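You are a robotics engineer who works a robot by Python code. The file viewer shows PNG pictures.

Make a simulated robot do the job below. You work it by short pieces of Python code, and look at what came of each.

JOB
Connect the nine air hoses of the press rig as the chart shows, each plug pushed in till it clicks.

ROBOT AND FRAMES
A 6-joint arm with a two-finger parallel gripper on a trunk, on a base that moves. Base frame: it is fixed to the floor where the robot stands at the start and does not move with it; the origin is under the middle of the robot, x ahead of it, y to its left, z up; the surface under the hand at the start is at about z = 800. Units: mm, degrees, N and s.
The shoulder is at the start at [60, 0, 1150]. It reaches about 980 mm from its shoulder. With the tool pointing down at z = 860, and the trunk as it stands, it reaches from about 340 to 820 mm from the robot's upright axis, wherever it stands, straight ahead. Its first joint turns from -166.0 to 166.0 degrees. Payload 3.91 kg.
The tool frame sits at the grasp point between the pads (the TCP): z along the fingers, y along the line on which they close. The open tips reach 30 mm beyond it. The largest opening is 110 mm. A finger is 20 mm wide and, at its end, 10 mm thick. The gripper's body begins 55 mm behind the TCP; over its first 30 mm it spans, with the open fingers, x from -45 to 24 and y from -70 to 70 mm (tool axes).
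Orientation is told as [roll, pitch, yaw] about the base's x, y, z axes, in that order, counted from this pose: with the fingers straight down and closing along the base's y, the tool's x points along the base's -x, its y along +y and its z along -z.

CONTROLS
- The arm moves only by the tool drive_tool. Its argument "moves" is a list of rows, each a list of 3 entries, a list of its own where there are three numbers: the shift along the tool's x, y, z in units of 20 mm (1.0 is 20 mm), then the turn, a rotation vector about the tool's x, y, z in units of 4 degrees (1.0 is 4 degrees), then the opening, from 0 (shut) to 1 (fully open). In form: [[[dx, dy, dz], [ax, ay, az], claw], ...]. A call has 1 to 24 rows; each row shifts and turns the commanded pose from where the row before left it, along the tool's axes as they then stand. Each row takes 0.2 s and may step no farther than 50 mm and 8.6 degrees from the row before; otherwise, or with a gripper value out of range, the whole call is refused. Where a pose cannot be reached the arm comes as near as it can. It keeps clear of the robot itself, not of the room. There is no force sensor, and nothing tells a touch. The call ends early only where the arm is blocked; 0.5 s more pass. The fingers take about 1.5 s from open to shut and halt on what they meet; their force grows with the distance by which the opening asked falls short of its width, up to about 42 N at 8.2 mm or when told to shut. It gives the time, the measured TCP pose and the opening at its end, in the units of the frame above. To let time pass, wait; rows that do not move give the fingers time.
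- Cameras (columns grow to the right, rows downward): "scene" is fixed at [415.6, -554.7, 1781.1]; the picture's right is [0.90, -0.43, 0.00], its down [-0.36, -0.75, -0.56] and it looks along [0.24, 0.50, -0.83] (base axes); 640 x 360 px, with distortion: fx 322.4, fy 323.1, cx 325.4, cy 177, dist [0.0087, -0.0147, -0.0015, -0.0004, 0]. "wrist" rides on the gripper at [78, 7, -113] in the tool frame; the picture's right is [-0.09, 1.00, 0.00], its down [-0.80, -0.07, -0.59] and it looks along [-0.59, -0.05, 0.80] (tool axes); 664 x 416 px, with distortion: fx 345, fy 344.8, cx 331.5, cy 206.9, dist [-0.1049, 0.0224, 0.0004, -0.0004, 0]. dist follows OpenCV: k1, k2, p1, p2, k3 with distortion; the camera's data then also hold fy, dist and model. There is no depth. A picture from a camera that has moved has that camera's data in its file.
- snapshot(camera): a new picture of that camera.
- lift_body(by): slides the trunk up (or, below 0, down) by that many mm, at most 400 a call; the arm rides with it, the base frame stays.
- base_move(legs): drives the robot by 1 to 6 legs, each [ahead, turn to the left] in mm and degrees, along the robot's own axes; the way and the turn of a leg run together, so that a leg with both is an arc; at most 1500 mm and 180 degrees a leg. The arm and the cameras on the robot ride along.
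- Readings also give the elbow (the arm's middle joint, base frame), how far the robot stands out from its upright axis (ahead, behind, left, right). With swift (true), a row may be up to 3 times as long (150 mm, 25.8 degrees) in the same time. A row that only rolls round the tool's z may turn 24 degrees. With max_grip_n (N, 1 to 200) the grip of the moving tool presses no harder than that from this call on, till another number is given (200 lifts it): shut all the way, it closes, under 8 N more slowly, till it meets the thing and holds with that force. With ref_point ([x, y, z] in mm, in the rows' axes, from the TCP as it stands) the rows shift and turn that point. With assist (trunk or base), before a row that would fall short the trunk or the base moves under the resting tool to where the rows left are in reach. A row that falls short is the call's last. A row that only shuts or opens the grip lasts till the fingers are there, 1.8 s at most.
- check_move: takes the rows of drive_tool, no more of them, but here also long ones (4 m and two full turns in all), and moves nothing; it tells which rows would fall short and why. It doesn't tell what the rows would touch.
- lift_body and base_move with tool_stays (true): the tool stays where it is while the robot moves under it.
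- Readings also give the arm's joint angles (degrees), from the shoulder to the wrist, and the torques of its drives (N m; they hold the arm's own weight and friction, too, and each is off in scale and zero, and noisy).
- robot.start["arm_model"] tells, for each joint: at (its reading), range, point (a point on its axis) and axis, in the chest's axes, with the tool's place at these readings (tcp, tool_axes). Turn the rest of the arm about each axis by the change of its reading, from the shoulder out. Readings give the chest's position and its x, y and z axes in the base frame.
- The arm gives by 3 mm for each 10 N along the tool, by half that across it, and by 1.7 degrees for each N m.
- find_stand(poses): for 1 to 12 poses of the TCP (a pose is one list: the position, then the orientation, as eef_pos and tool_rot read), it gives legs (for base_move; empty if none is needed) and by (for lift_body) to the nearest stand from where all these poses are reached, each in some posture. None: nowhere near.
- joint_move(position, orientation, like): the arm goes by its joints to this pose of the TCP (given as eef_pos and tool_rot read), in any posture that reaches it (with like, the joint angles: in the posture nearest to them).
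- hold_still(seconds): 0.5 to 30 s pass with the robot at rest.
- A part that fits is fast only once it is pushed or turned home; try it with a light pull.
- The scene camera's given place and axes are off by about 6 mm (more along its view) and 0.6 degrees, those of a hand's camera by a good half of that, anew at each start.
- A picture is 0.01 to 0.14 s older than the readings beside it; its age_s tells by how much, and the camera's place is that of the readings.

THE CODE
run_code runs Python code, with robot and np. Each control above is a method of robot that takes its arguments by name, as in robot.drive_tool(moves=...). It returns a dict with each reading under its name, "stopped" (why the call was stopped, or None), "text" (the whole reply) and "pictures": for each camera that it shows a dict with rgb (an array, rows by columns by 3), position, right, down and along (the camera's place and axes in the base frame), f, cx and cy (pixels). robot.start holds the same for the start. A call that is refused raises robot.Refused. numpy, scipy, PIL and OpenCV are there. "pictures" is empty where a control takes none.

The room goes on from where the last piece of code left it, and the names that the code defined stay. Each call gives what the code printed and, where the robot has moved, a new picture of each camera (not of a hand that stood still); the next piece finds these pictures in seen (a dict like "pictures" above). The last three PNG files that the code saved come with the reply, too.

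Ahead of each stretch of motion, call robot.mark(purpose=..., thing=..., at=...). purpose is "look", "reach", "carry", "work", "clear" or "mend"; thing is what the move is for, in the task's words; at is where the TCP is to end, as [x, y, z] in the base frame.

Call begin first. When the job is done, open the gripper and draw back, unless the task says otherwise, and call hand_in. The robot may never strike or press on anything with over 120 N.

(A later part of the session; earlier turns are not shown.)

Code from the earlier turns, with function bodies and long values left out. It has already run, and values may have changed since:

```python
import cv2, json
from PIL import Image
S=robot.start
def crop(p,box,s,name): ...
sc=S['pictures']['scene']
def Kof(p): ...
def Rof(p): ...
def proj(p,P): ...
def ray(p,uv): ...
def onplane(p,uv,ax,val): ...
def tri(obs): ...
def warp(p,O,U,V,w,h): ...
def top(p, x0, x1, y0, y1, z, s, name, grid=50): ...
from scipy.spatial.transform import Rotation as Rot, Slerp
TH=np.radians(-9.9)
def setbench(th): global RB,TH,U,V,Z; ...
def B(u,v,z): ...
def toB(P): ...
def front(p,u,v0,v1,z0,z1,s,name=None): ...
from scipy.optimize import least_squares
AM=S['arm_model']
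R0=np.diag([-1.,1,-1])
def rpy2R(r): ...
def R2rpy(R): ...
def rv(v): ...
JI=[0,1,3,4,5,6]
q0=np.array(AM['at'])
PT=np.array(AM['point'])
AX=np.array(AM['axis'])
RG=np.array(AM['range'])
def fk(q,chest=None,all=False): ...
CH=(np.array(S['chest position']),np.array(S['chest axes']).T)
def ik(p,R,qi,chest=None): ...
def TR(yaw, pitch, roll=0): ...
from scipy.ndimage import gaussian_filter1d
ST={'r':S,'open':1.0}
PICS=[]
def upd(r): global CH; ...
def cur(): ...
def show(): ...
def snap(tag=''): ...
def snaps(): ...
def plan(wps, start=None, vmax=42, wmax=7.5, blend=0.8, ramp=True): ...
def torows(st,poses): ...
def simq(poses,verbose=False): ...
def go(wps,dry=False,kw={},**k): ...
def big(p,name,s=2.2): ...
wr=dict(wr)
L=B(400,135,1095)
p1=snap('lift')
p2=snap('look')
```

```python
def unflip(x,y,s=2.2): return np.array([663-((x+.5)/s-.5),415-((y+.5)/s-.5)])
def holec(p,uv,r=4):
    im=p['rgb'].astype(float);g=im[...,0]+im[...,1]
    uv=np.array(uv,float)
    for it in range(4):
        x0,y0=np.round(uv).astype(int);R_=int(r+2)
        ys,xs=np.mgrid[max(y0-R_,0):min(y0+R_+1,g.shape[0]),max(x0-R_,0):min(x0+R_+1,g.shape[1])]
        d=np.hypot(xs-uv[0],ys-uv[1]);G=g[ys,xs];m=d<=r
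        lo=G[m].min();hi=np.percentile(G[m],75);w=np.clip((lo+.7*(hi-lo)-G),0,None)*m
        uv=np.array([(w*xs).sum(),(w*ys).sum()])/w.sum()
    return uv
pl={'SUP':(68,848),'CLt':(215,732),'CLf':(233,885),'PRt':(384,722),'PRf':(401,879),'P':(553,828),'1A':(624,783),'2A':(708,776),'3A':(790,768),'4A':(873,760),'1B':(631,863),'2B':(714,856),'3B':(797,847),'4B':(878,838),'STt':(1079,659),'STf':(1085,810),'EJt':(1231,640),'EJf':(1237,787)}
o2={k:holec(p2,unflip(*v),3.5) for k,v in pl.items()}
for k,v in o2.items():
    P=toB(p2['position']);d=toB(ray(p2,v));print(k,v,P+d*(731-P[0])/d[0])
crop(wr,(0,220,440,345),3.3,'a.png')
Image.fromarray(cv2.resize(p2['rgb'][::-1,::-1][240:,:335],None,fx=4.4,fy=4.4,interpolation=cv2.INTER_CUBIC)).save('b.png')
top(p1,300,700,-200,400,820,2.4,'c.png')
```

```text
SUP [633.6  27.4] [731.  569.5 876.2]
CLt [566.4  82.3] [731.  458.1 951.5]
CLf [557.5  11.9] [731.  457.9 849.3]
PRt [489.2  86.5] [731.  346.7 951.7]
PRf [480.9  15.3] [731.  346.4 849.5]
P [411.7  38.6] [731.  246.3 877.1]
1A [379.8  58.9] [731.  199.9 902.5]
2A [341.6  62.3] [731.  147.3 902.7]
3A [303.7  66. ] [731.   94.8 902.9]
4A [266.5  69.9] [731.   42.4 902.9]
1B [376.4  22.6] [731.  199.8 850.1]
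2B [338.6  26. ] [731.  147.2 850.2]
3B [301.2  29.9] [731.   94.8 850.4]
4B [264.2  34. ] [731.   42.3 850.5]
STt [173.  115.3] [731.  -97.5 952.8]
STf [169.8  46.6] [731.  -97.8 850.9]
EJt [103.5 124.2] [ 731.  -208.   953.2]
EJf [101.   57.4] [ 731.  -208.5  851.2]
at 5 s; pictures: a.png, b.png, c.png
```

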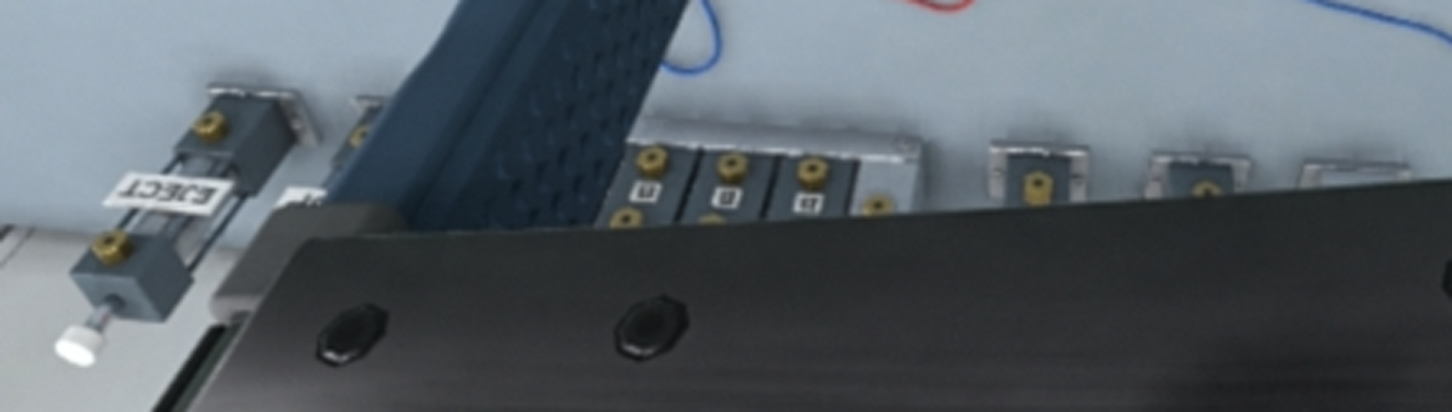

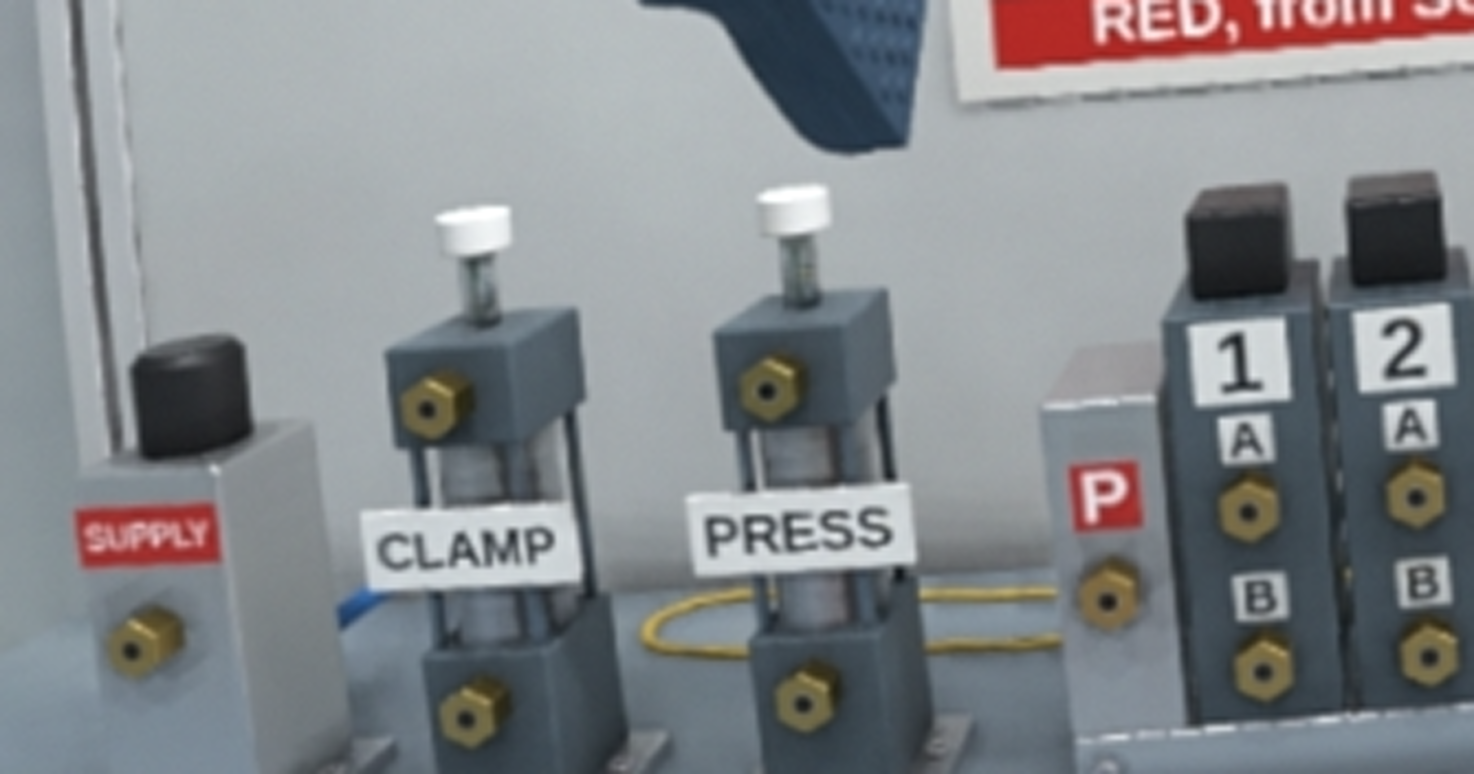

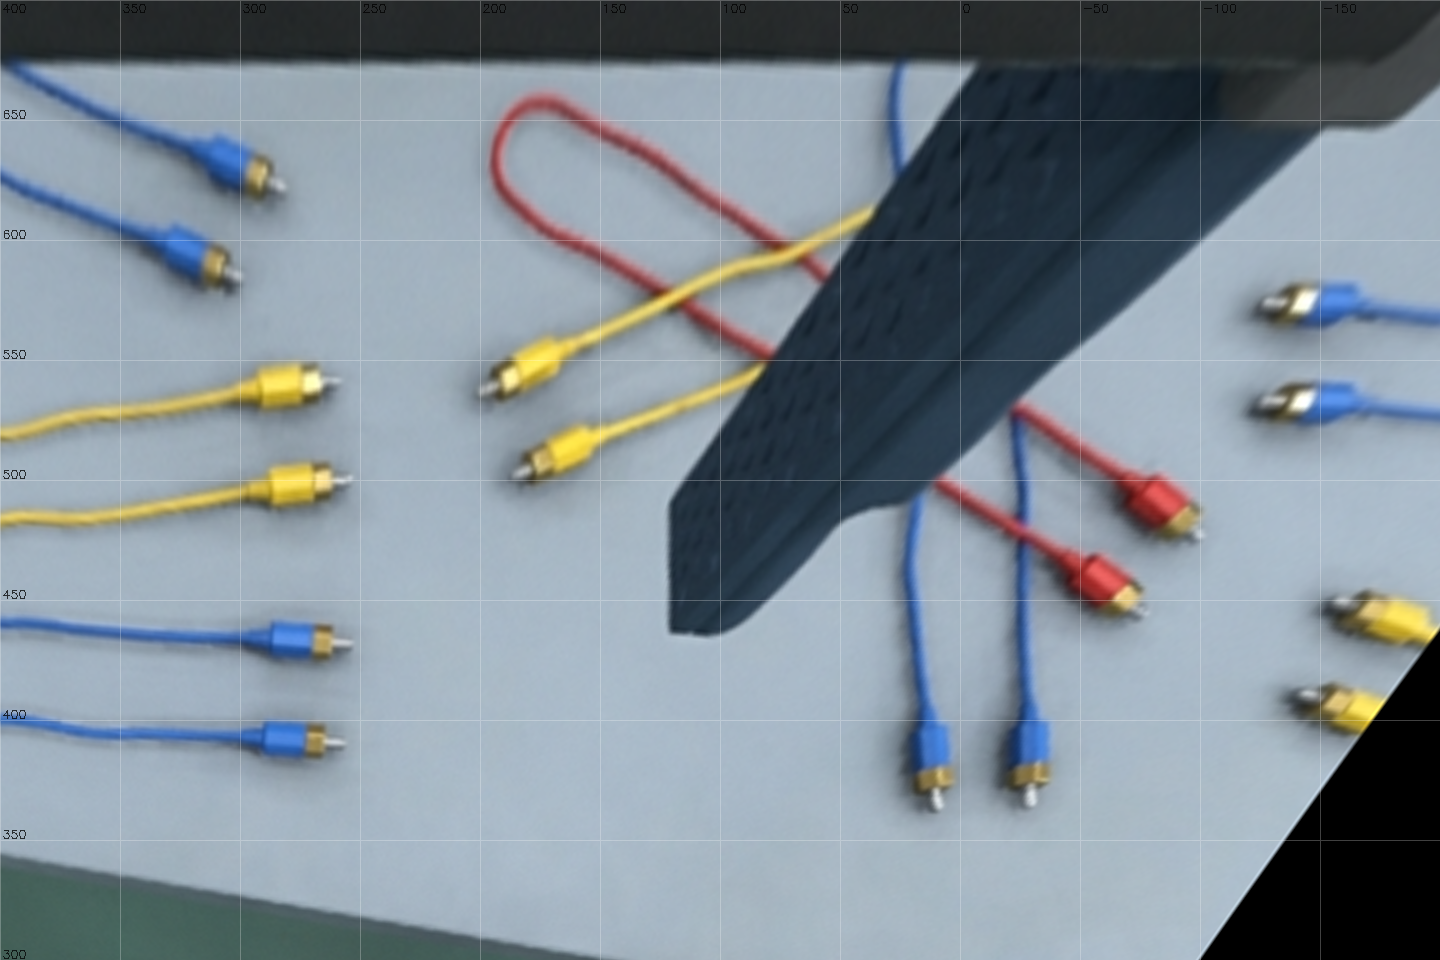

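```python
def zoom(p,box,s,pts=None,flip=False):
    x0,y0,x1,y1=box
    uu,vv=np.meshgrid(x0+np.arange((x1-x0)*s)/s,y0+np.arange((y1-y0)*s)/s)
    im=cv2.remap(p['rgb'],uu.astype(np.float32),vv.astype(np.float32),cv2.INTER_CUBIC).copy()
    if pts is not None:
        for q in np.atleast_2d(pts): cv2.circle(im,(int(round((q[0]-x0)*s)),int(round((q[1]-y0)*s))),2,(255,0,255),-1)
    for x in range(int(np.ceil(x0/10))*10,x1,10): cv2.line(im,((x-x0)*s,0),((x-x0)*s,6),(255,0,0),1);cv2.putText(im,str(x),((x-x0)*s-10,18),0,.35,(255,0,0),1)
    for y in range(int(np.ceil(y0/10))*10,y1,10): cv2.line(im,(0,(y-y0)*s),(6,(y-y0)*s),(255,0,0),1);cv2.putText(im,str(y),(8,(y-y0)*s+4),0,.35,(255,0,0),1)
    return im
def save(ims,name):
    h=max(i.shape[0] for i in ims)
    Image.fromarray(np.hstack([np.pad(i,((0,h-i.shape[0]),(0,4),(0,0))) for i in ims])).save(name)
for p in PICS:
    print(p['R'].T@(p['position']-p['tcp']),np.round(Rof(p)@p['R'],4).tolist())
T=np.array([[10,-54.85,30],[-10,-54.85,30],[10,54.85,30],[-10,54.85,30],[10,-64.85,30],[10,64.85,30]])
pts=proj(p2,p2['tcp']+T@p2['R'].T);print(pts)
save([zoom(p2,(160,150,240,240),8,pts),zoom(p2,(440,130,520,220),8,pts)],'a.png')
sc2=snaps()
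save([zoom(sc2,(320,90,390,210),9),zoom(sc2,(295,55,365,145),9)],'b.png')
save([zoom(sc2,(160,95,260,185),10)],'c.png')
```

```text
[  77.9    8.9 -113.4] [[-0.0888, 0.996, 0.0005], [-0.8005, -0.0711, -0.5951], [-0.5927, -0.0532, 0.8036]]
[  77.1    6.1 -113.3] [[-0.0888, 0.996, -0.0015], [-0.8008, -0.0723, -0.5947], [-0.5924, -0.0515, 0.804]]
[  78.5    6.6 -113. ] [[-0.0882, 0.9961, -0.0032], [-0.7995, -0.0728, -0.5961], [-0.594, -0.05, 0.8029]]
[[212.3 151.4]
 [223.6 187. ]
 [450.3 131.9]
 [445.9 169.9]
 [192.  153.3]
 [472.  130.4]]
at 5 s; pictures: a.png, b.png, c.png
```

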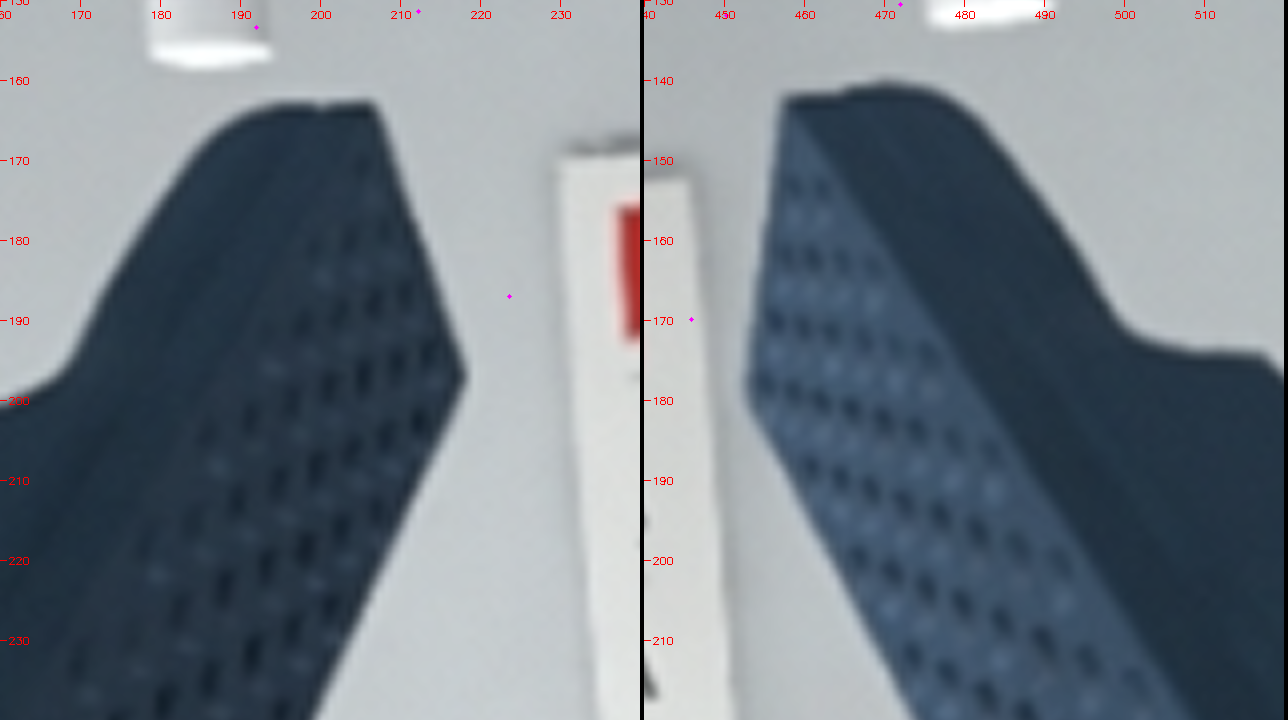

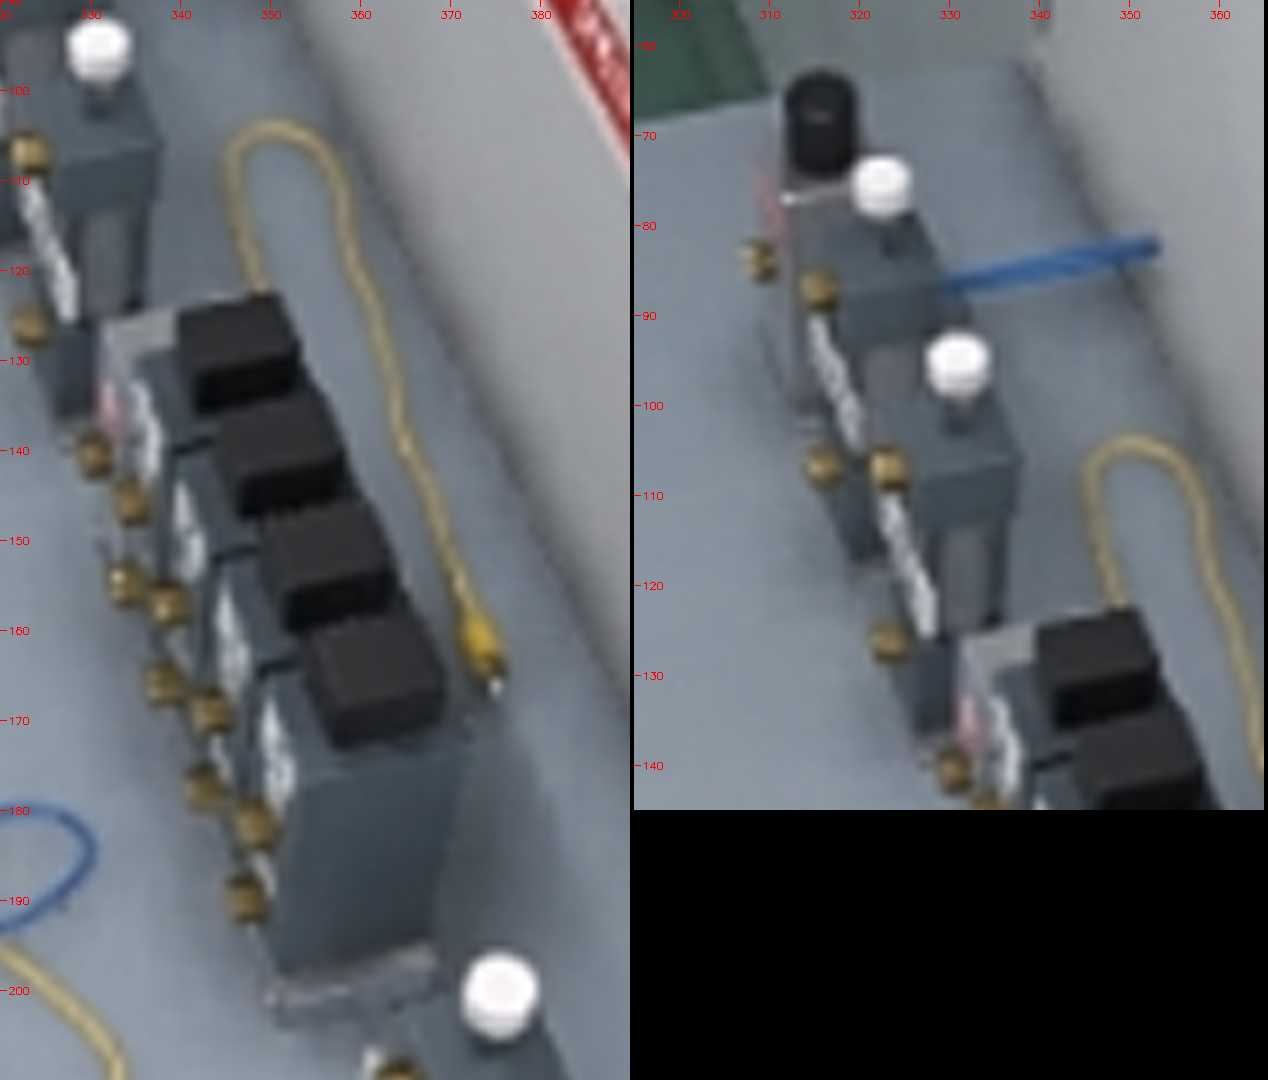

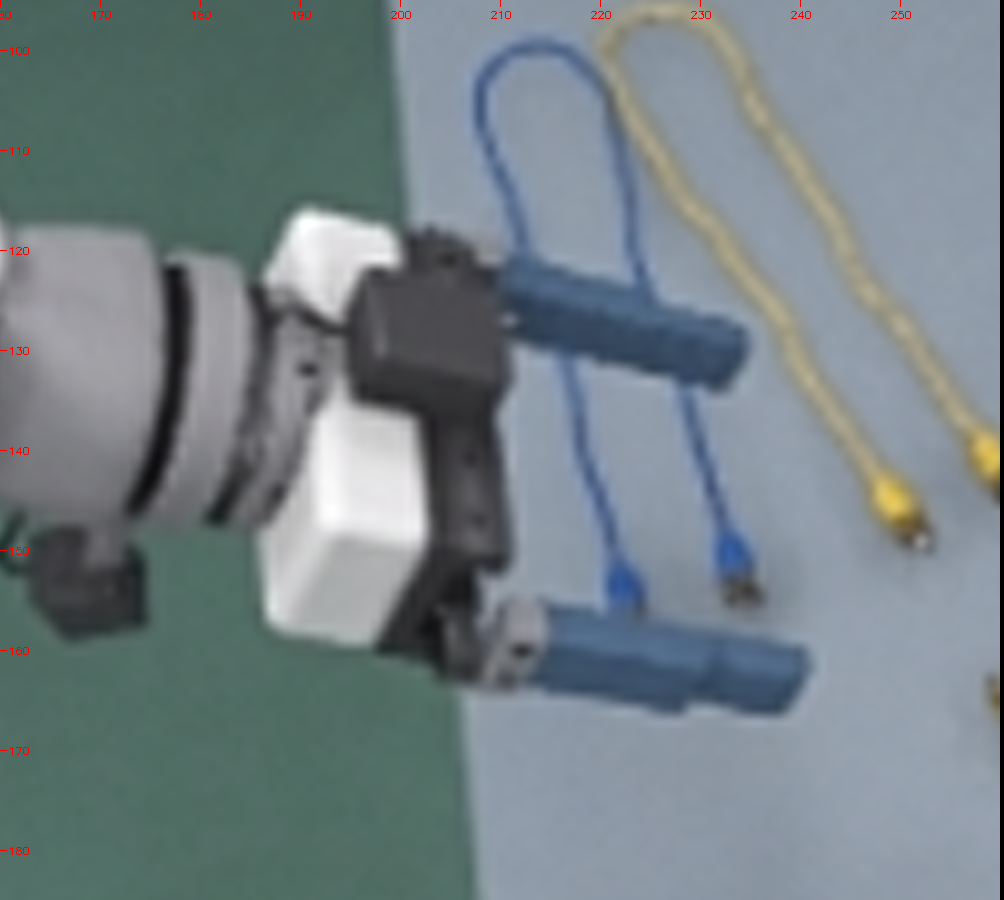

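```python
def blobc(p,uv,r,kind):
    im=p['rgb'].astype(float)
    g={'brass':im[...,0]+im[...,1]*.3-1.3*im[...,2],'yellow':(im[...,0]+im[...,1])/2-im[...,2],'blue':im[...,2]-im[...,0],'red':im[...,0]-im[...,1],'white':im.sum(-1)}[kind]
    uv=np.array(uv,float)
    for it in range(5):
        x0,y0=np.round(uv).astype(int);R_=int(r+2)
        ys,xs=np.mgrid[max(y0-R_,0):min(y0+R_+1,g.shape[0]),max(x0-R_,0):min(x0+R_+1,g.shape[1])]
        m=np.hypot(xs-uv[0],ys-uv[1])<=r;G=g[ys,xs];lo=np.percentile(G[m],15);hi=G[m].max()
        w=np.clip((G-lo)/(hi-lo)-.4,0,.3)*m;uv=np.array([(w*xs).sum(),(w*ys).sum()])/w.sum()
    return uv
OBS=[] # (pic, name, uv, sigma)
for k,v in o2.items(): OBS.append((p2,k,v,.25))
for k,v in {'1B':(812,170),'2B':(732,164),'3B':(651,159),'PRf':(1037,183),'EJf':(208,125),'EJt':(106,247)}.items():
    uv=holec(wr,(v[0]/3.3-.35,220+v[1]/3.3-.35),2.2);OBS.append((wr,k,uv,.5));print(k,uv)
for k,v in {'EJf':(1424,223),'STt':(1381,98)}.items():
    uv=holec(p1,unflip(*v),2.5);OBS.append((p1,k,uv,.5));print(k,uv)
for k,v in {'SUP':(308.7,84),'CLt':(315.5,87.3),'CLf':(315.8,106.6),'PRt':(323.2,107),'PRf':(323.2,126.3),'P':(330.3,140.4),'1A':(334.4,146),'1B':(333.8,155),'2A':(338.5,157.2),'2B':(338,166),'3A':(343.3,169),'3B':(342.7,177.7),'4A':(348,181.7),'4B':(347.2,190),'STt':(364.5,211.3),'STf':(360.7,226),'EJt':(378.3,246.3),'EJf':(373.4,258.7)}.items():
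    OBS.append((sc2,k+'~',blobc(sc2,v,3.5,'brass'),.4))
# plug bodies
plugs={'Lb1':(393,282,'blue'),'Lb2':(434,279,'blue'),'Ly1':(499,279,'yellow'),'Ly2':(539,283,'yellow'),'Mb1':(595,322,'blue'),'Mb2':(633,304,'blue'),'Cy1':(550,176,'yellow'),'Cy2':(514,162,'yellow'),'Cb1':(390,12,'blue'),'Cb2':(391,-29,'blue'),'r1':(458,-57,'red'),'r2':(492,-82,'red'),'Rb1':(532,-156,'blue'),'Rb2':(573,-158,'blue')}
for k,(x,y,c) in plugs.items():
    for p,r,sg in ((wr,7,.6),(p1,9,.7),(sc2,4.5,.6)):
        uv=blobc(p,proj(p,np.array([x,y,820.])),r,c);OBS.append((p,k,uv,sg))
for k,a,b in [('kCL',(237,643),(322.5,75.5)),('kPR',(397,633),(331,95.3)),('kST',(1050,577),(375.6,200.5)),('kEJ',(1195,561),(390.8,236.2))]:
    OBS.append((p2,k,blobc(p2,unflip(*a),9,'white'),.7));OBS.append((sc2,k,blobc(sc2,b,5,'white'),.5))
OBS.append((wr,'kEJ',blobc(wr,(23.5,324.5),9,'white'),.7))
portdef={'SUP':'zP','P':'zP','CLt':'zt','PRt':'zt','STt':'zt','EJt':'zt','CLf':'zf','PRf':'zf','STf':'zf','EJf':'zf','1A':'zA','2A':'zA','3A':'zA','4A':'zA','1B':'zB','2B':'zB','3B':'zB','4B':'zB'}
def col(k): return k[:2] if k[:2] in('CL','PR','ST','EJ') else (k[0] if k[0] in '1234' else k)
def corr(p,d):
    R=Rof(p).T;q=dict(p);q['position']=p['position']+R@d[:3];R2=R@rv(d[3:6]);q['right'],q['down'],q['along']=R2.T;return q
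def BA(OBS,sp=0.5,sr=0.06):
    pics=[];
    for o in OBS:
        if not any(o[0] is q for q in pics): pics.append(o[0])
    wp=[p for p in pics if 'tcp' in p]
    names=['th','u0','zP','zt','zf','zA','zB','zpl']+['v'+c for c in sorted(set(col(k) for k in portdef))]
    x0=[-9.9,731,877,952,850,903,850,819]
    for n in names[8:]:
        k=[k for k in portdef if col(k)==n[1:]][0];P=toB(p2['position']);d=toB(ray(p2,o2[k]));x0.append((P+d*(731-P[0])/d[0])[1])
    free=sorted(set(o[1] for o in OBS if o[1].rstrip('~') not in portdef));n0=len(x0)
    for k in free: x0+=list(tri([(o[0],o[2]) for o in OBS if o[1]==k])[0])
    n1=len(x0);x0+=[0]*(12+6*len(wp));x0=np.array(x0,float)
    def un(x):
        D=dict(zip(names,x));th=np.radians(D['th']);Uu=np.array([np.cos(th),np.sin(th),0]);Vv=np.array([-Uu[1],Uu[0],0]);P={}
        for k,z in portdef.items():
            P[k]=Uu*D['u0']+Vv*D['v'+col(k)]+Z*D[z];P[k+'~']=P[k]+Uu*4.5
        for i,k in enumerate(free):P[k]=x[n0+3*i:n0+3*i+3]
        return D,P
    def f(x,det=False):
        D,P=un(x);dw=x[n1:n1+6];ds=x[n1+6:n1+12];res=[];dd=[]
        for p in pics:
            if 'tcp' in p:
                i=[j for j,q in enumerate(wp) if q is p][0];e=x[n1+12+6*i:n1+18+6*i];q=corr(p,dw+e);res+=list(e[:3]/sp)+list(e[3:]/sr)
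            else:q=corr(p,ds)
            oo=[o for o in OBS if o[0] is p];r=proj(q,np.array([P[o[1]] for o in oo]))-np.array([o[2] for o in oo])
            res+=list((r/np.array([o[3] for o in oo])[:,None]).ravel());dd+=[(p.get('tag','sc'),o[1],np.round(a,1)) for o,a in zip(oo,r)]
        res+=list(dw[:3]/3)+list(dw[3:]/.35)+list(ds[:3]/7)+list(ds[3:]/.6)
        res+=[(P[k][2]-D['zpl'])/.5 for k in free if k in plugs]
        return dd if det else np.array(res)
    r=least_squares(f,x0,loss='soft_l1',f_scale=2)
    sd=np.sqrt(np.diag(np.linalg.pinv(r.jac.T@r.jac)))
    D,P=un(r.x)
    print({k:(round(v,2),round(s,2)) for (k,v),s in zip(D.items(),sd)})
    print('dw',np.round(r.x[n1:n1+6],2).tolist(),np.round(sd[n1:n1+6],2).tolist(),'ds',np.round(r.x[n1+6:n1+12],2).tolist(),'cost',r.cost,len(r.fun))
    print('big',[d for d in f(r.x,True) if np.abs(d[2]).max()>1.0])
    return D,P,r.x[n1:n1+6],r.x[n1+6:n1+12],{p['tag']:r.x[n1+12+6*i:n1+18+6*i] for i,p in enumerate(wp)}
D,PP,DW,DS,EE=BA(OBS)
print(EE)
```

```text
1B [245.8 270.5]
2B [221.2 268.8]
3B [197.  267.2]
PRf [314.1 274.9]
EJf [ 62.4 256.2]
EJt [ 32.6 292.4]
EJf [ 15.6 312.5]
STt [ 36.8 370. ]
{'th': (np.float64(-10.01), np.float64(0.14)), 'u0': (np.float64(730.04), np.float64(2.24)), 'zP': (np.float64(876.02), np.float64(2.3)), 'zt': (np.float64(950.09), np.float64(2.07)), 'zf': (np.float64(849.08), np.float64(2.37)), 'zA': (np.float64(901.08), np.float64(2.21)), 'zB': (np.float64(849.12), np.float64(2.37)), 'zpl': (np.float64(813.1), np.float64(2.48)), 'v1': (np.float64(201.21), np.float64(3.3)), 'v2': (np.float64(149.26), np.float64(3.29)), 'v3': (np.float64(97.29), np.float64(3.3)), 'v4': (np.float64(45.44), np.float64(3.34)), 'vCL': (np.float64(456.34), np.float64(3.74)), 'vEJ': (np.float64(-203.09), np.float64(3.86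)), 'vP': (np.float64(247.19), np.float64(3.35)), 'vPR': (np.float64(346.26), np.float64(3.47)), 'vST': (np.float64(-93.37), np.float64(3.56)), 'vSUP': (np.float64(566.47), np.float64(4.12))}
dw [1.76, -3.77, 3.94, 0.01, -0.21, 0.11] [2.96, 1.62, 1.47, 0.17, 0.13, 0.08] ds [0.82, 2.9, -6.5, -0.34, 0.22, 0.16] cost 15.718670880345137 234
big [('sc', '1B~', array([-1.1, -0.6]))]
{'look': array([ 0. ,  0. ,  0.1, -0. , -0. ,  0. ]), 'start': array([-0.2, -0. ,  0.3,  0. ,  0. ,  0. ]), 'lift': array([ 0.2, -0.1, -0.3, -0. , -0. , -0. ])}
at 5 s; pictures: none, as the robot has not moved
```

```python
CAM0=np.array([78,7.2,-113.1]);RC0=np.mean([Rof(p)@p['R'] for p in PICS],0);u_,_,v_=np.linalg.svd(RC0);RC0=u_@v_
def toolcam(d):
    q={k:wr[k] for k in('f','fy','cx','cy','dist')};q['position']=CAM0;q['right'],q['down'],q['along']=RC0;return corr(q,d)
FO=[((1,-1),109.7,(206.7,162.5)),((-1,-1),109.7,(218.3,197.3)),((1,1),109.7,(457.3,141.8)),((-1,1),109.7,(452.6,179.7))]
def ff(x):
    c=toolcam(x[:6]);r=[]
    for (sx,sy),w,uv in FO: r+=list((proj(c,np.array([sx*x[6],sy*w/2,x[7]]))-uv)/.4)
    return np.r_[r,(x[:6]-DW)/np.array([3,1.6,1.5,.17,.13,.08]),(x[6]-10)/1,(x[7]-30)/2]
r=least_squares(ff,np.r_[DW,10,30]);print(np.round(r.x,2).tolist(),r.fun);DWf=r.x[:6];tc=toolcam(DWf);print(tc['position'])
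setbench(np.radians(-10.0))
s2=corr(sc2,DS);w2=corr(p2,DW);w1=corr(p1,DW);w0=corr(wr,DW)
def onB(p,uv,ax,val):
    P=toB(p['position']);d=toB(ray(p,uv));return P+d*(val-P[ax])/d[ax]
print('hose',[onB(s2,uv,2,809) for uv in [(345.6,109),(347,105.3),(350.5,104.3),(355,105.6),(358,110),(349,121),(365,139)]],onB(s2,(373.3,161),2,813))
def uf4(x,y): return np.array([663-((x+.5)/4.4-.5),415-(240+(y+.5)/4.4-.5)])
print('hose w',[onB(w2,uf4(*uv),2,809) for uv in [(648,630),(665,612),(700,598),(665,648),(740,651),(930,596),(1050,595),(930,645),(1050,640)]])
print('wall',[onB(s2,uv,2,806) for uv in [(338.3,62),(353,95),(390,176),(478,358)]],[onB(w2,unflip(*uv),2,806) for uv in [(1370,708),(960,772),(490,812)]])
print('chart',toB(tri([(s2,(430,182)),(w2,unflip(953,541))])[0]),toB(tri([(s2,(377.3,87.5)),(w2,unflip(479,580))])[0]))
for k in('kCL','kPR','kST','kEJ'):print(k,toB(PP[k]))
print('CL block',[onB(w2,uf4(*uv),0,741) for uv in [(387,350),(512,343),(520,437)]],onB(w2,uf4(579,307),1,434))
print('SUP',[onB(w2,uf4(*uv),0,741) for uv in [(80,470),(216,466)]],onB(w2,uf4(312,421),1,543),'knob',onB(w2,uf4(190,345),0,770))
print('valve',[onB(w2,uf4(*uv),0,741) for uv in [(1042,407),(1165,322)]],onB(w2,uf4(1240,190),0,790),onB(s2,(371,172),1,20),onB(s2,(351.5,198),1,20),onB(s2,(367,194),1,20))
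# hand in the scene picture
def intool(p,uv,ax,val):
    P=p2['R'].T@(p['position']-p2['tcp']);d=p2['R'].T@ray(p,uv);return P+d*(val-P[ax])/d[ax]
print('white',[intool(s2,uv,0,-22) for uv in [(190,116),(200,118),(193,148.5),(202.5,148)]],[intool(s2,uv,1,-68) for uv in [(186.5,157),(197.5,160),(193,148.5),(202.5,148)]])
print('motor',[intool(s2,uv,0,-45) for uv in [(198,123),(210,125),(210,133),(198,132)]])
print('cam',[intool(s2,uv,1,-10) for uv in [(163,150),(163,156),(168,159),(174.7,157.5),(174.5,150)]],proj(s2,p2['position']))
print('rail',[onplane(tc,unflip(*uv),0,24) for uv in [(83,170),(1363,110),(200,334),(1262,270)]])
```

```text
[0.04, -4.23, 5.73, 0.02, -0.21, 0.09, 9.53, 27.0] [-0.2 -0.1  0.5  0.4 -0.   0.2 -0.2 -0.4 -0.6 -0.3  1.2  0.1 -0.  -0.3 -0.5 -1.5]
[  78.     7.2 -106. ]
hose [array([861. , 448.9, 809. ]), array([873.4, 468. , 809. ]), array([889.7, 469.6, 809. ]), array([905.6, 457. , 809. ]), array([909.4, 429. , 809. ]), array([853.3, 379.9, 809. ]), array([883.8, 271.6, 809. ])] [875.8 159.3 813. ]
hose w [array([871.8, 469. , 809. ]), array([887.7, 469.3, 809. ]), array([899.5, 459.4, 809. ]), array([855.2, 454.1, 809. ]), array([849.4, 420.9, 809. ]), array([888.7, 356.3, 809. ]), array([882. , 304.4, 809. ]), array([845.3, 343.6, 809. ]), array([842.9, 296. , 809. ])]
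wall [array([924.4, 756.9, 806. ]), array([919.5, 523.8, 806. ]), array([913.1,  83.4, 806. ]), array([ 916.6, -522.6,  806. ])] [array([ 919.4, -494.7,  806. ]), array([909.6, -70.1, 806. ]), array([919.2, 343.2, 806. ])]
chart [ 930.8  -83.9 1008.4] [ 930.2  334.4 1006.8]
kCL [ 761.8  452.  1001. ]
kPR [ 761.7  342.6 1001.2]
kST [ 761.7  -94.1 1003.9]
kEJ [ 761.5 -203.3 1004. ]
CL block [array([741. , 474.9, 966.6]), array([741. , 432.6, 966.7]), array([741. , 433.4, 936.1])] [785.4 434.  966.1]
SUP [array([741. , 586.6, 932. ]), array([741. , 538.5, 931.3])] [793.2 543.  928.2] knob [770.  567.2 964. ]
valve [array([741. , 264. , 935.5]), array([741. , 223. , 959.6])] [790.  201.6 989.6] [795.   20.  967.9] [741.7  20.  833.6] [797.5  20.  834.2]
white [array([ -22. ,   54.6, -101.5]), array([-22. ,  56.4, -75.8]), array([ -22. ,  -56.8, -100.7]), array([-22. , -49.2, -77.4])] [array([  -0.1,  -68. , -109.7]), array([  4. , -68. , -82.2]), array([ -34. ,  -68. , -105.2]), array([-41.9, -68. , -85.6])]
motor [array([-45. ,  10.6, -91.8]), array([-45. ,  13.8, -61.3]), array([-45. , -15.1, -63.9]), array([-45. , -20.9, -94. ])]
cam [array([  54.4,  -10. , -147.7]), array([  77.3,  -10. , -141.9]), array([  85.9,  -10. , -127.6]), array([  75.6,  -10. , -113.8]), array([  46.7,  -10. , -122.3])] [174.5 153.4]
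rail [array([ 24. ,  52.3, -76.2]), array([ 24. , -52.1, -76.1]), array([ 24. ,  52.3, -58.6]), array([ 24. , -52.5, -58.4])]
at 5 s; pictures: none, as the robot has not moved
```

```python
def topB(p,u0,u1,v0,v1,z,s,grid=20,name=None):
    w=int((v1-v0)*s);h=int((u1-u0)*s)
    im=warp(p,B(u1,v1,z),-V/s,-U/s,w,h).copy()
    if grid:
        ov=im.copy()
        for x in range(int(np.ceil(u0/grid))*grid,int(u1)+1,grid):
            r=int(round((u1-x)*s));cv2.line(ov,(0,r),(w,r),(255,255,255),1);cv2.putText(im,str(x),(2,r-2),0,.4,(0,0,0),1)
        for y in range(int(np.ceil(v0/grid))*grid,int(v1)+1,grid):
            c=int(round((v1-y)*s));cv2.line(ov,(c,0),(c,h),(255,255,255),1);cv2.putText(im,str(y),(c+2,12),0,.4,(0,0,0),1)
        im=cv2.addWeighted(im,.8,ov,.2,0)
    if name: Image.fromarray(im).save(name)
    return im
for k in plugs: print(k,toB(PP[k]))
topB(s2,250,940,-500,750,810,1.15,50,'a.png')
save([topB(w1,450,560,210,310,813,7,10),topB(w0,450,560,210,310,813,7,10)],'b.png')
```

```text
Lb1 [337.  347.8 813.2]
Lb2 [378.4 352.3 813.2]
Ly1 [442.2 361.5 813.1]
Ly2 [481.9 373.4 813.1]
Mb1 [532.5 424.1 813.1]
Mb2 [572.6 413.2 813.1]
Cy1 [510.2 268.6 813.1]
Cy2 [477.3 248.7 813.1]
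Cb1 [382.1  77.6 813. ]
Cb2 [390.9  36.4 813. ]
r1 [462.   21.2 813.1]
r2 [499.    2.6 813.1]
Rb1 [551.9 -65.  813.1]
Rb2 [592.9 -59.2 813.1]
at 5 s; pictures: a.png, b.png
```

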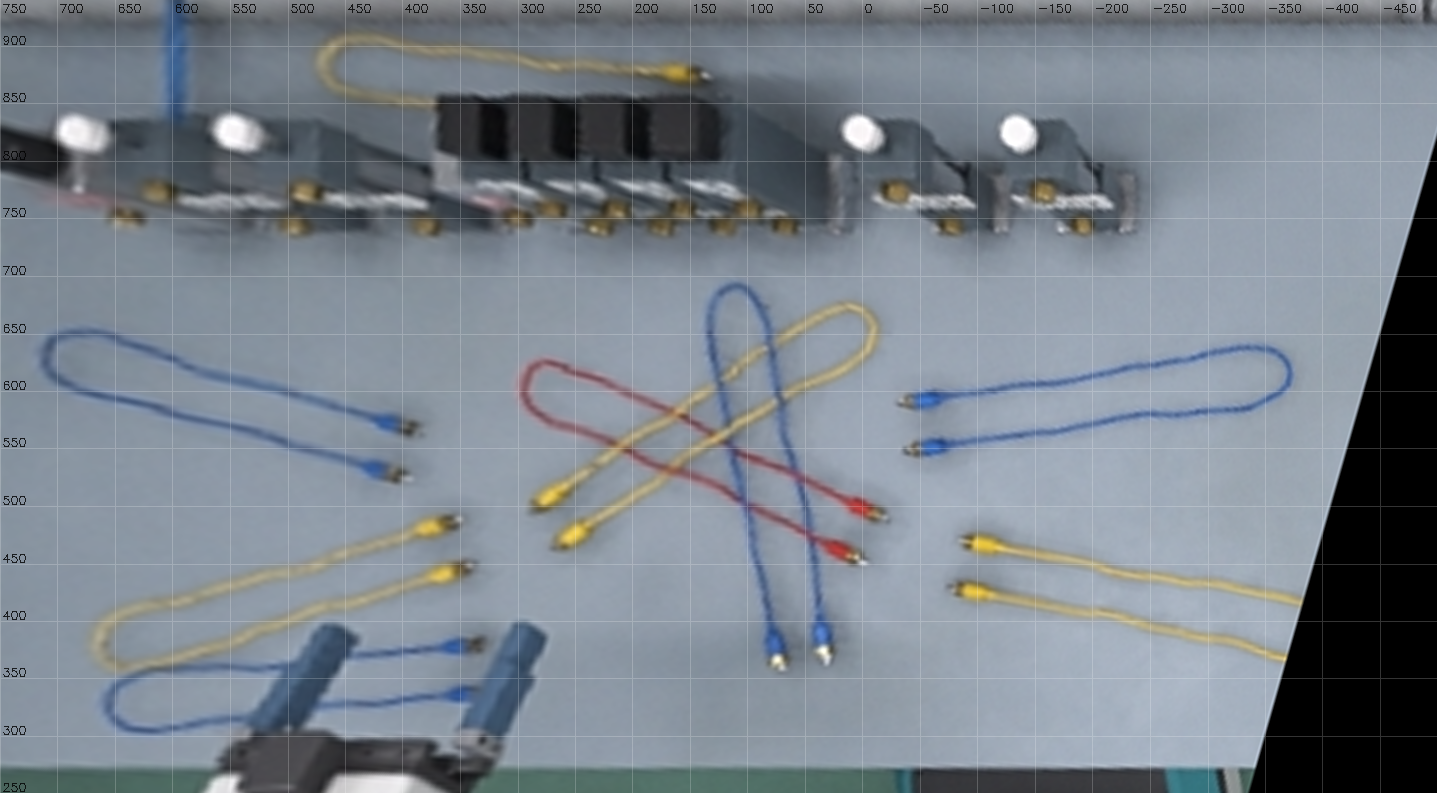

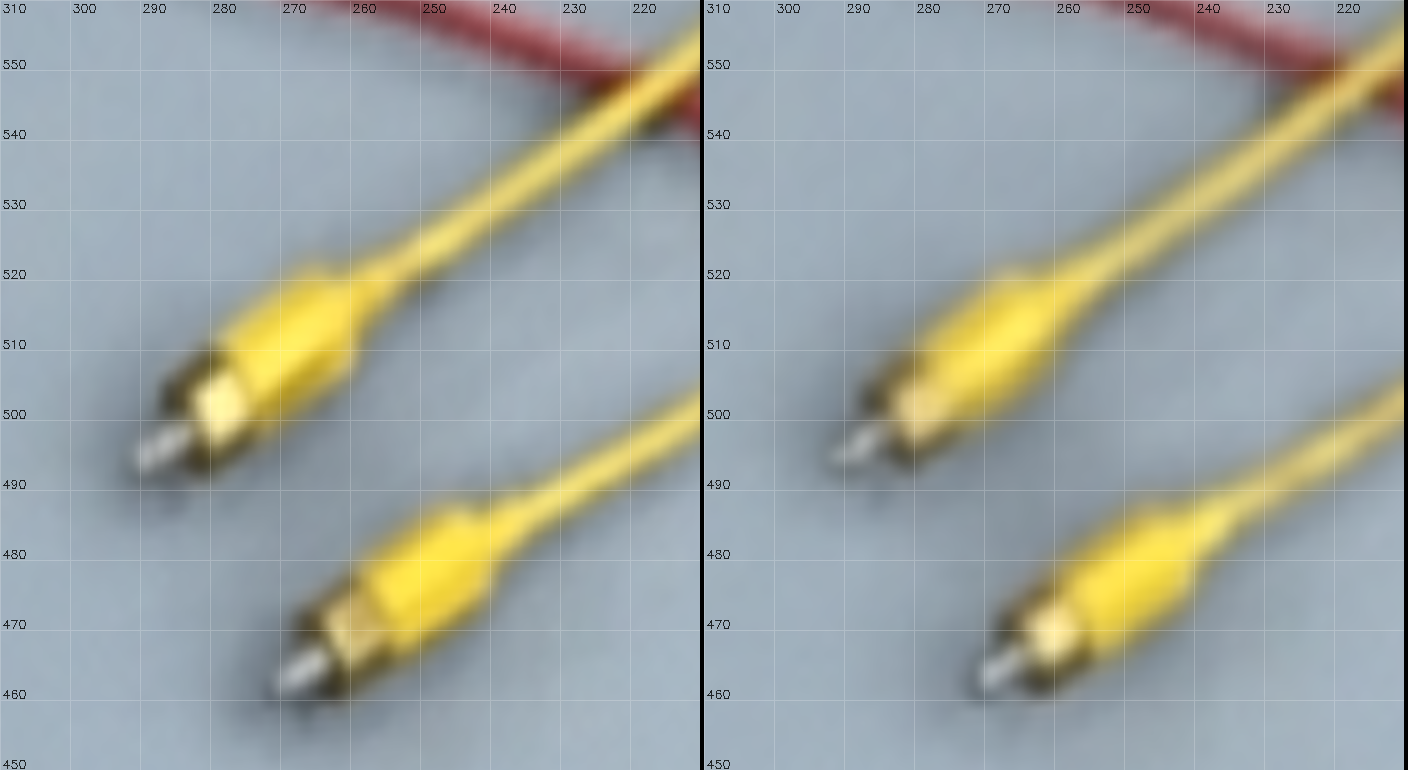

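```python
TILT=25.;ZTIP=27.;ZAX=813.1
def hd(yaw): return np.cos(np.radians(yaw))*U+np.sin(np.radians(yaw))*V
def grasp_pose(u,v,yaw,z=None,back=12.5,dz=-1.5,tilt=None,roll=0):
    R=TR(yaw,TILT if tilt is None else tilt,roll);z=ZAX if z is None else z
    E=B(u,v,z+dz)-back*hd(yaw)
    return E-ZTIP*R[:,2],R
G,RG_=grasp_pose(499.5,284,124.8)
H=G-45*RG_[:,2]
robot.mark(purpose='reach',thing='first plug of the centre yellow hose',at=G.tolist())
go([(H+[0,0,60]-20*RG_[:,2],TR(110,28),0.30),(H,RG_,0.30)],start=ST['cmd'])
h1=snap('hCy1');big(h1,'a.png')
topB(corr(h1,DWf),450,560,210,320,813,8,10,'b.png');
```

```text
n 20 maxerr 0.0 qmin [ -25.   -22.1    0.   101.9  -74.5    3.  -126.6] qmax [ -2.8  34.9   0.  145.3  67.4  56.6  93.3] end [  -8.1   34.9    0.   101.9   29.7   54.7 -126.6] maxstep 82.3
err [-96.  -89.5 186. ] [ 22.8 -16.7 -97.5]
t 6.5 stop None B [ 428.   159.2 1062.9] rot [-7.3, -49.2, 20.1] w 91.4 q [-13.0, -15.7, 0.0, 144.0, -40.1, 2.9, 35.3] tq [1.18, -2.91, -0.15, -11.52, 0.15, -0.78, 0.06]
at 7 s; pictures: scene, wrist, a.png, b.png
```

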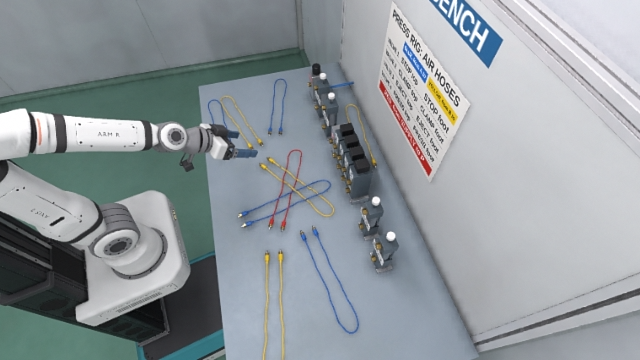

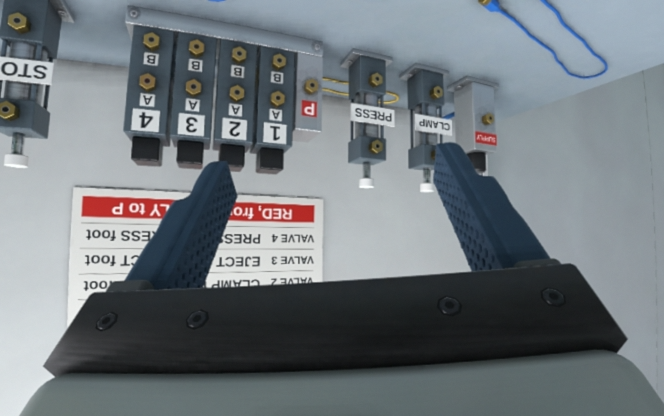

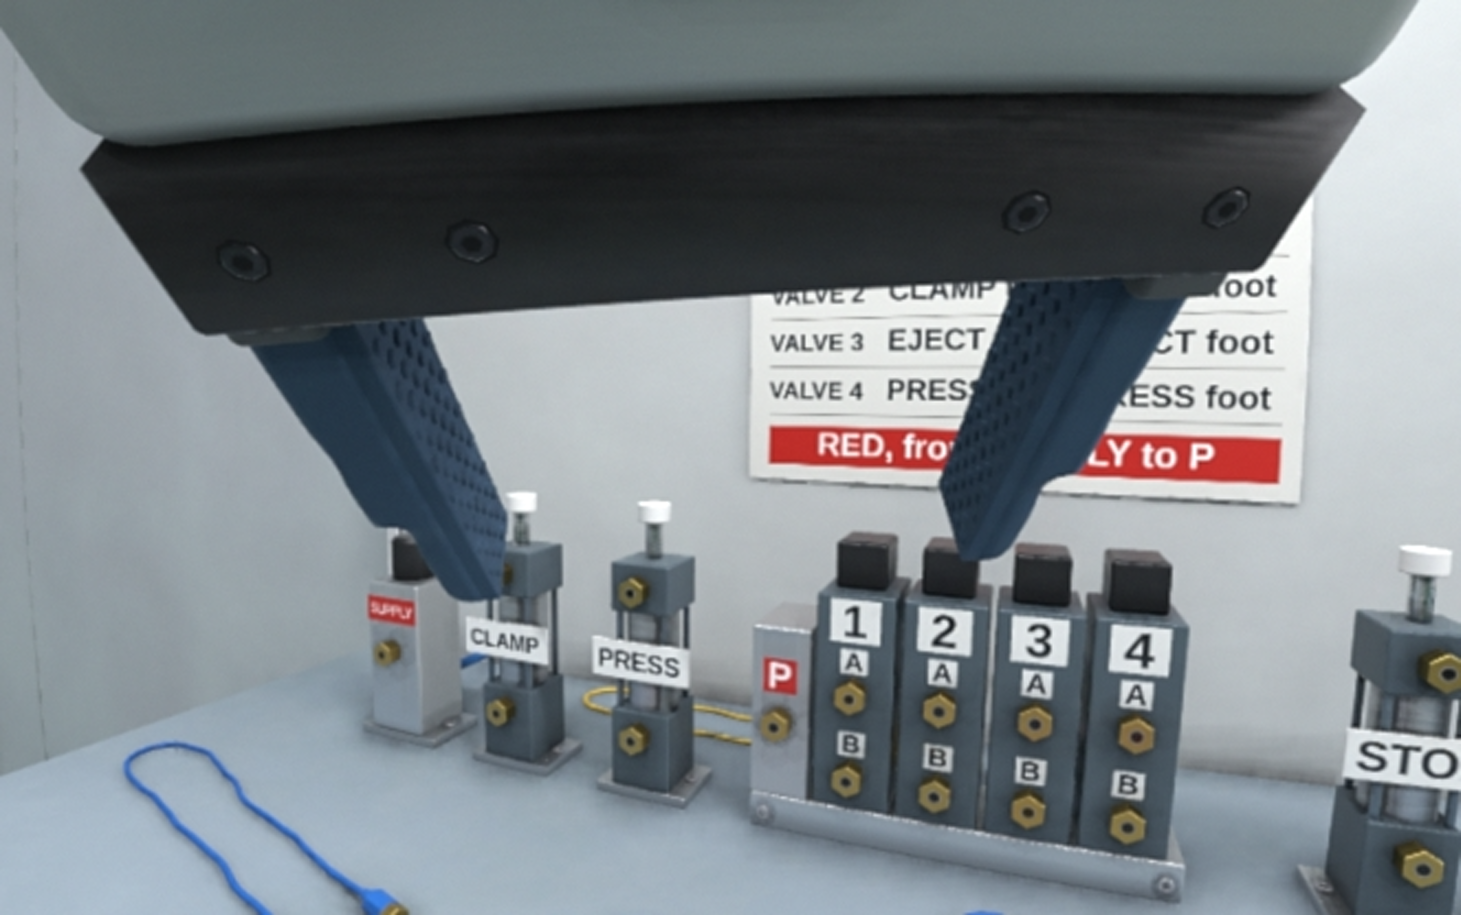

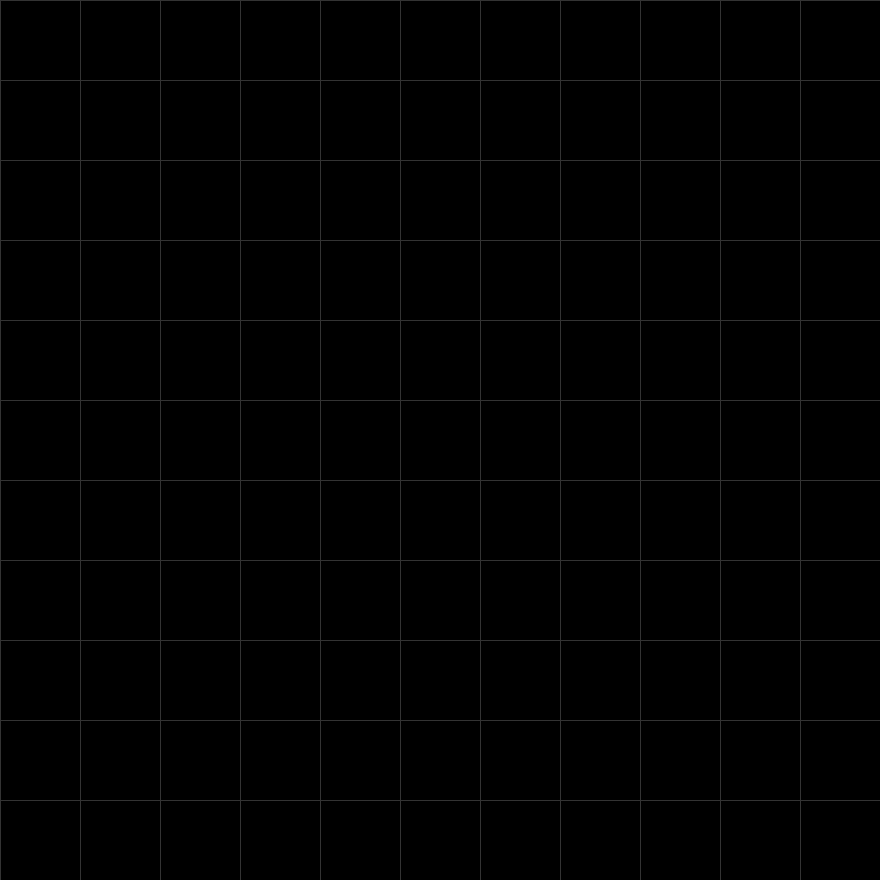

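```python
print(ST['r']['text'][:600])
h1['tag']='mid1'
for k in portdef:
    if k in('CLt','EJt','EJf'): continue
    uv0=proj(corr(h1,DW),PP[k]);uv=holec(h1,uv0,3.5);print(k,uv-uv0,end=';');OBS.append((h1,k,uv,.25))
for k,a in [('kCL',(521,502)),('kPR',(654,511)),('kST',(1425,559))]:
    OBS.append((h1,k,blobc(h1,unflip(*a),10 if k!='kST' else 16,'white'),1.))
D,PP,DW,DS,EE=BA(OBS,sp=.7,sr=.08)
def jpath(p,R,n=6,qhint=None):
    qa=np.array(ST['r']['joint angles'])
    qb,e=ik(p,R,qa if qhint is None else qhint);assert e<1,(qb,e)
    out=[fk(qa+(qb-qa)*s) for s in np.linspace(0,1,n+1)[1:]];out[-1]=(p,R);return out
ST['open']=0.8
H0=H-30*RG_[:,2]+[0,0,20]
w=[(p,R,.3) for p,R in jpath(H0,RG_,8,[-8,34,0,101,29,54,-126])]+[(H,RG_,.3)]
ps=go(w,dry=True);simq(ps,True)
```

```text
clock: 6.5
eef_pos: [449.1, 82.5, 1062.9]
tool_rot: [-7.3, -49.2, 20.1]
gripper_width: 91.4
joint angles: [-13.0, -15.7, 0.0, 144.0, -40.1, 2.9, 35.3]
joint torques: [1.18, -2.91, -0.15, -11.52, 0.15, -0.78, 0.06]
elbow: [-10.8, -16.2, 1394.8]
out of reach, approached as far as the arm can: row 5 (row 5: the arm can't take that pose from this posture; short by 5.0 mm and 2.0 degrees)
joints allow a turn about the tool's z of: [160.0, -210.0]
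trunk travel left (down, up): [-425.0, 185.0]
robot x, y, heading: [0.6, 2.1, -0.1]
stands out: [491.0, 260.0, 263.0, 263.0]
chest position: [0.7, -0.1, 9
SUP [ 0.6 -0.8];P [ 0.3 -0.8];PRt [ 0.5 -0.7];STt [-0.4 -0.5];CLf [ 0.5 -1. ];PRf [ 0.5 -0.9];STf [-0.7 -0.7];1A [ 0.3 -0.8];2A [ 0.2 -0.8];3A [-0.  -0.6];4A [-0.1 -0.7];1B [ 0.3 -0.9];2B [ 0.2 -0.8];3B [ 0.  -0.8];4B [-0.1 -0.8];{'th': (np.float64(-10.01), np.float64(0.14)), 'u0': (np.float64(729.49), np.float64(2.15)), 'zP': (np.float64(876.71), np.float64(2.34)), 'zt': (np.float64(950.59), np.float64(2.1)), 'zf': (np.float64(849.78), np.float64(2.43)), 'zA': (np.float64(901.67), np.float64(2.25)), 'zB': (np.float64(849.84), np.float64(2.43)), 'zpl': (np.float64(813.73), np.float64(2.62)), 'v1': (np.float64(199.38), np.float64(2.33)), 'v2': (np.float64(147.55), np.float64(2.35)), 'v3': (np.float64(95.63), np.float64(2.4)), 'v4': (np.float64(43.88), np.float64(2.48)), 'vCL': (np.float64(453.94), np.float64(2.74)), 'vEJ': (np.float64(-204.25), np.float64(3.24)), 'vP': (np.float64(245.26), np.float64(2.36)), 'vPR': (np.float64(344.12), np.float64(2.46)), 'vST': (np.float64(-94.73), np.float64(2.83)), 'vSUP': (np.float64(563.8), np.float64(3.16))}
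dw [-0.06, -3.68, 4.32, -0.03, -0.23, 0.13] [1.96, 1.77, 1.4, 0.13, 0.12, 0.07] ds [1.02, 4.71, -5.72, -0.3, 0.21, 0.18] cost 19.13666870131146 276
big [('sc', '1B~', array([-1.1, -0.7])), ('mid1', 'kST', array([1.2, 1.4]))]
n 20 maxerr 0.0 qmin [ -12.9  -15.3    0.   101.   -37.     3.5 -126.6] qmax [ -7.   34.9   0.  143.6  29.7  58.   31.2] end [  -8.    34.9    0.   102.    29.7   54.7 -126.6] maxstep 10.5
[ 430.6  158.5 1061.6] [-12.9 -15.3   0.  143.6 -37.    3.5  31.2] 0.0
[ 440.8  155.8 1056.6] [-12.5 -13.1   0.  141.5 -30.8   6.1  20.7] 0.0
[ 454.1  152.5 1049.3] [-12.1 -10.1   0.  138.7 -28.3   9.8  12.3] 0.0
[ 466.6  150.1 1040.3] [-11.6  -6.8   0.  135.6 -24.5  13.7   2.2] 0.0
[ 477.2  149.  1030.5] [-11.2  -3.6   0.  132.6 -20.7  17.6  -7.9] 0.0
[ 485.5  149.6 1020.5] [-10.8  -0.7   0.  129.8 -16.6  21.3 -17.8] 0.0
[ 492.8  151.6 1009.8] [-10.4   2.4   0.  126.8 -12.5  25.1 -28. ] 0.0
[498.8 155.3 999. ] [-10.    5.5   0.  124.   -8.3  28.8 -38.3] 0.0
[503.6 160.1 988.9] [ -9.7   8.3   0.  121.3  -4.4  32.3 -47.8] 0.0
[507.7 166.5 978.7] [ -9.3  11.2   0.  118.5  -0.2  35.9 -57.7] 0.0
[511.4 174.1 969.1] [ -8.9  14.1   0.  115.8   3.8  39.4 -67.2] 0.0
[514.4 182.2 960.5] [ -8.5  16.7   0.  113.3   7.6  42.6 -76.3] 0.0
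[517.4 191.5 952.2] [ -8.2  19.5   0.  110.7  11.4  46.  -85.4] 0.0
[520.3 201.5 944.7] [ -7.8  22.1   0.  108.2  15.3  49.2 -94.5] 0.0
[523.1 211.2 938.2] [  -7.5   24.6    0.   105.9   18.7   52.3 -102.9] 0.0
[526.2 221.8 932.2] [  -7.2   27.1    0.   103.5   22.4   55.4 -111.5] 0.0
[528.8 232.4 924.5] [  -7.    29.7    0.   101.4   25.8   58.  -119.4] 0.0
[528.  241.5 905.5] [  -7.3   32.3    0.   101.    28.1   57.7 -124.3] 0.0
[524.9 247.4 882.9] [  -7.9   34.3    0.   101.7   29.4   55.4 -126.3] 0.0
[524.  248.7 876.9] [  -8.    34.9    0.   102.    29.7   54.7 -126.6] 0.0
n 20 maxerr 0.0 qmin [ -12.9  -15.3    0.   101.   -37.     3.5 -126.6] qmax [ -7.   34.9   0.  143.6  29.7  58.   31.2] end [  -8.    34.9    0.   102.    29.7   54.7 -126.6] maxstep 10.5
at 7 s; pictures: none, as the robot has not moved
```

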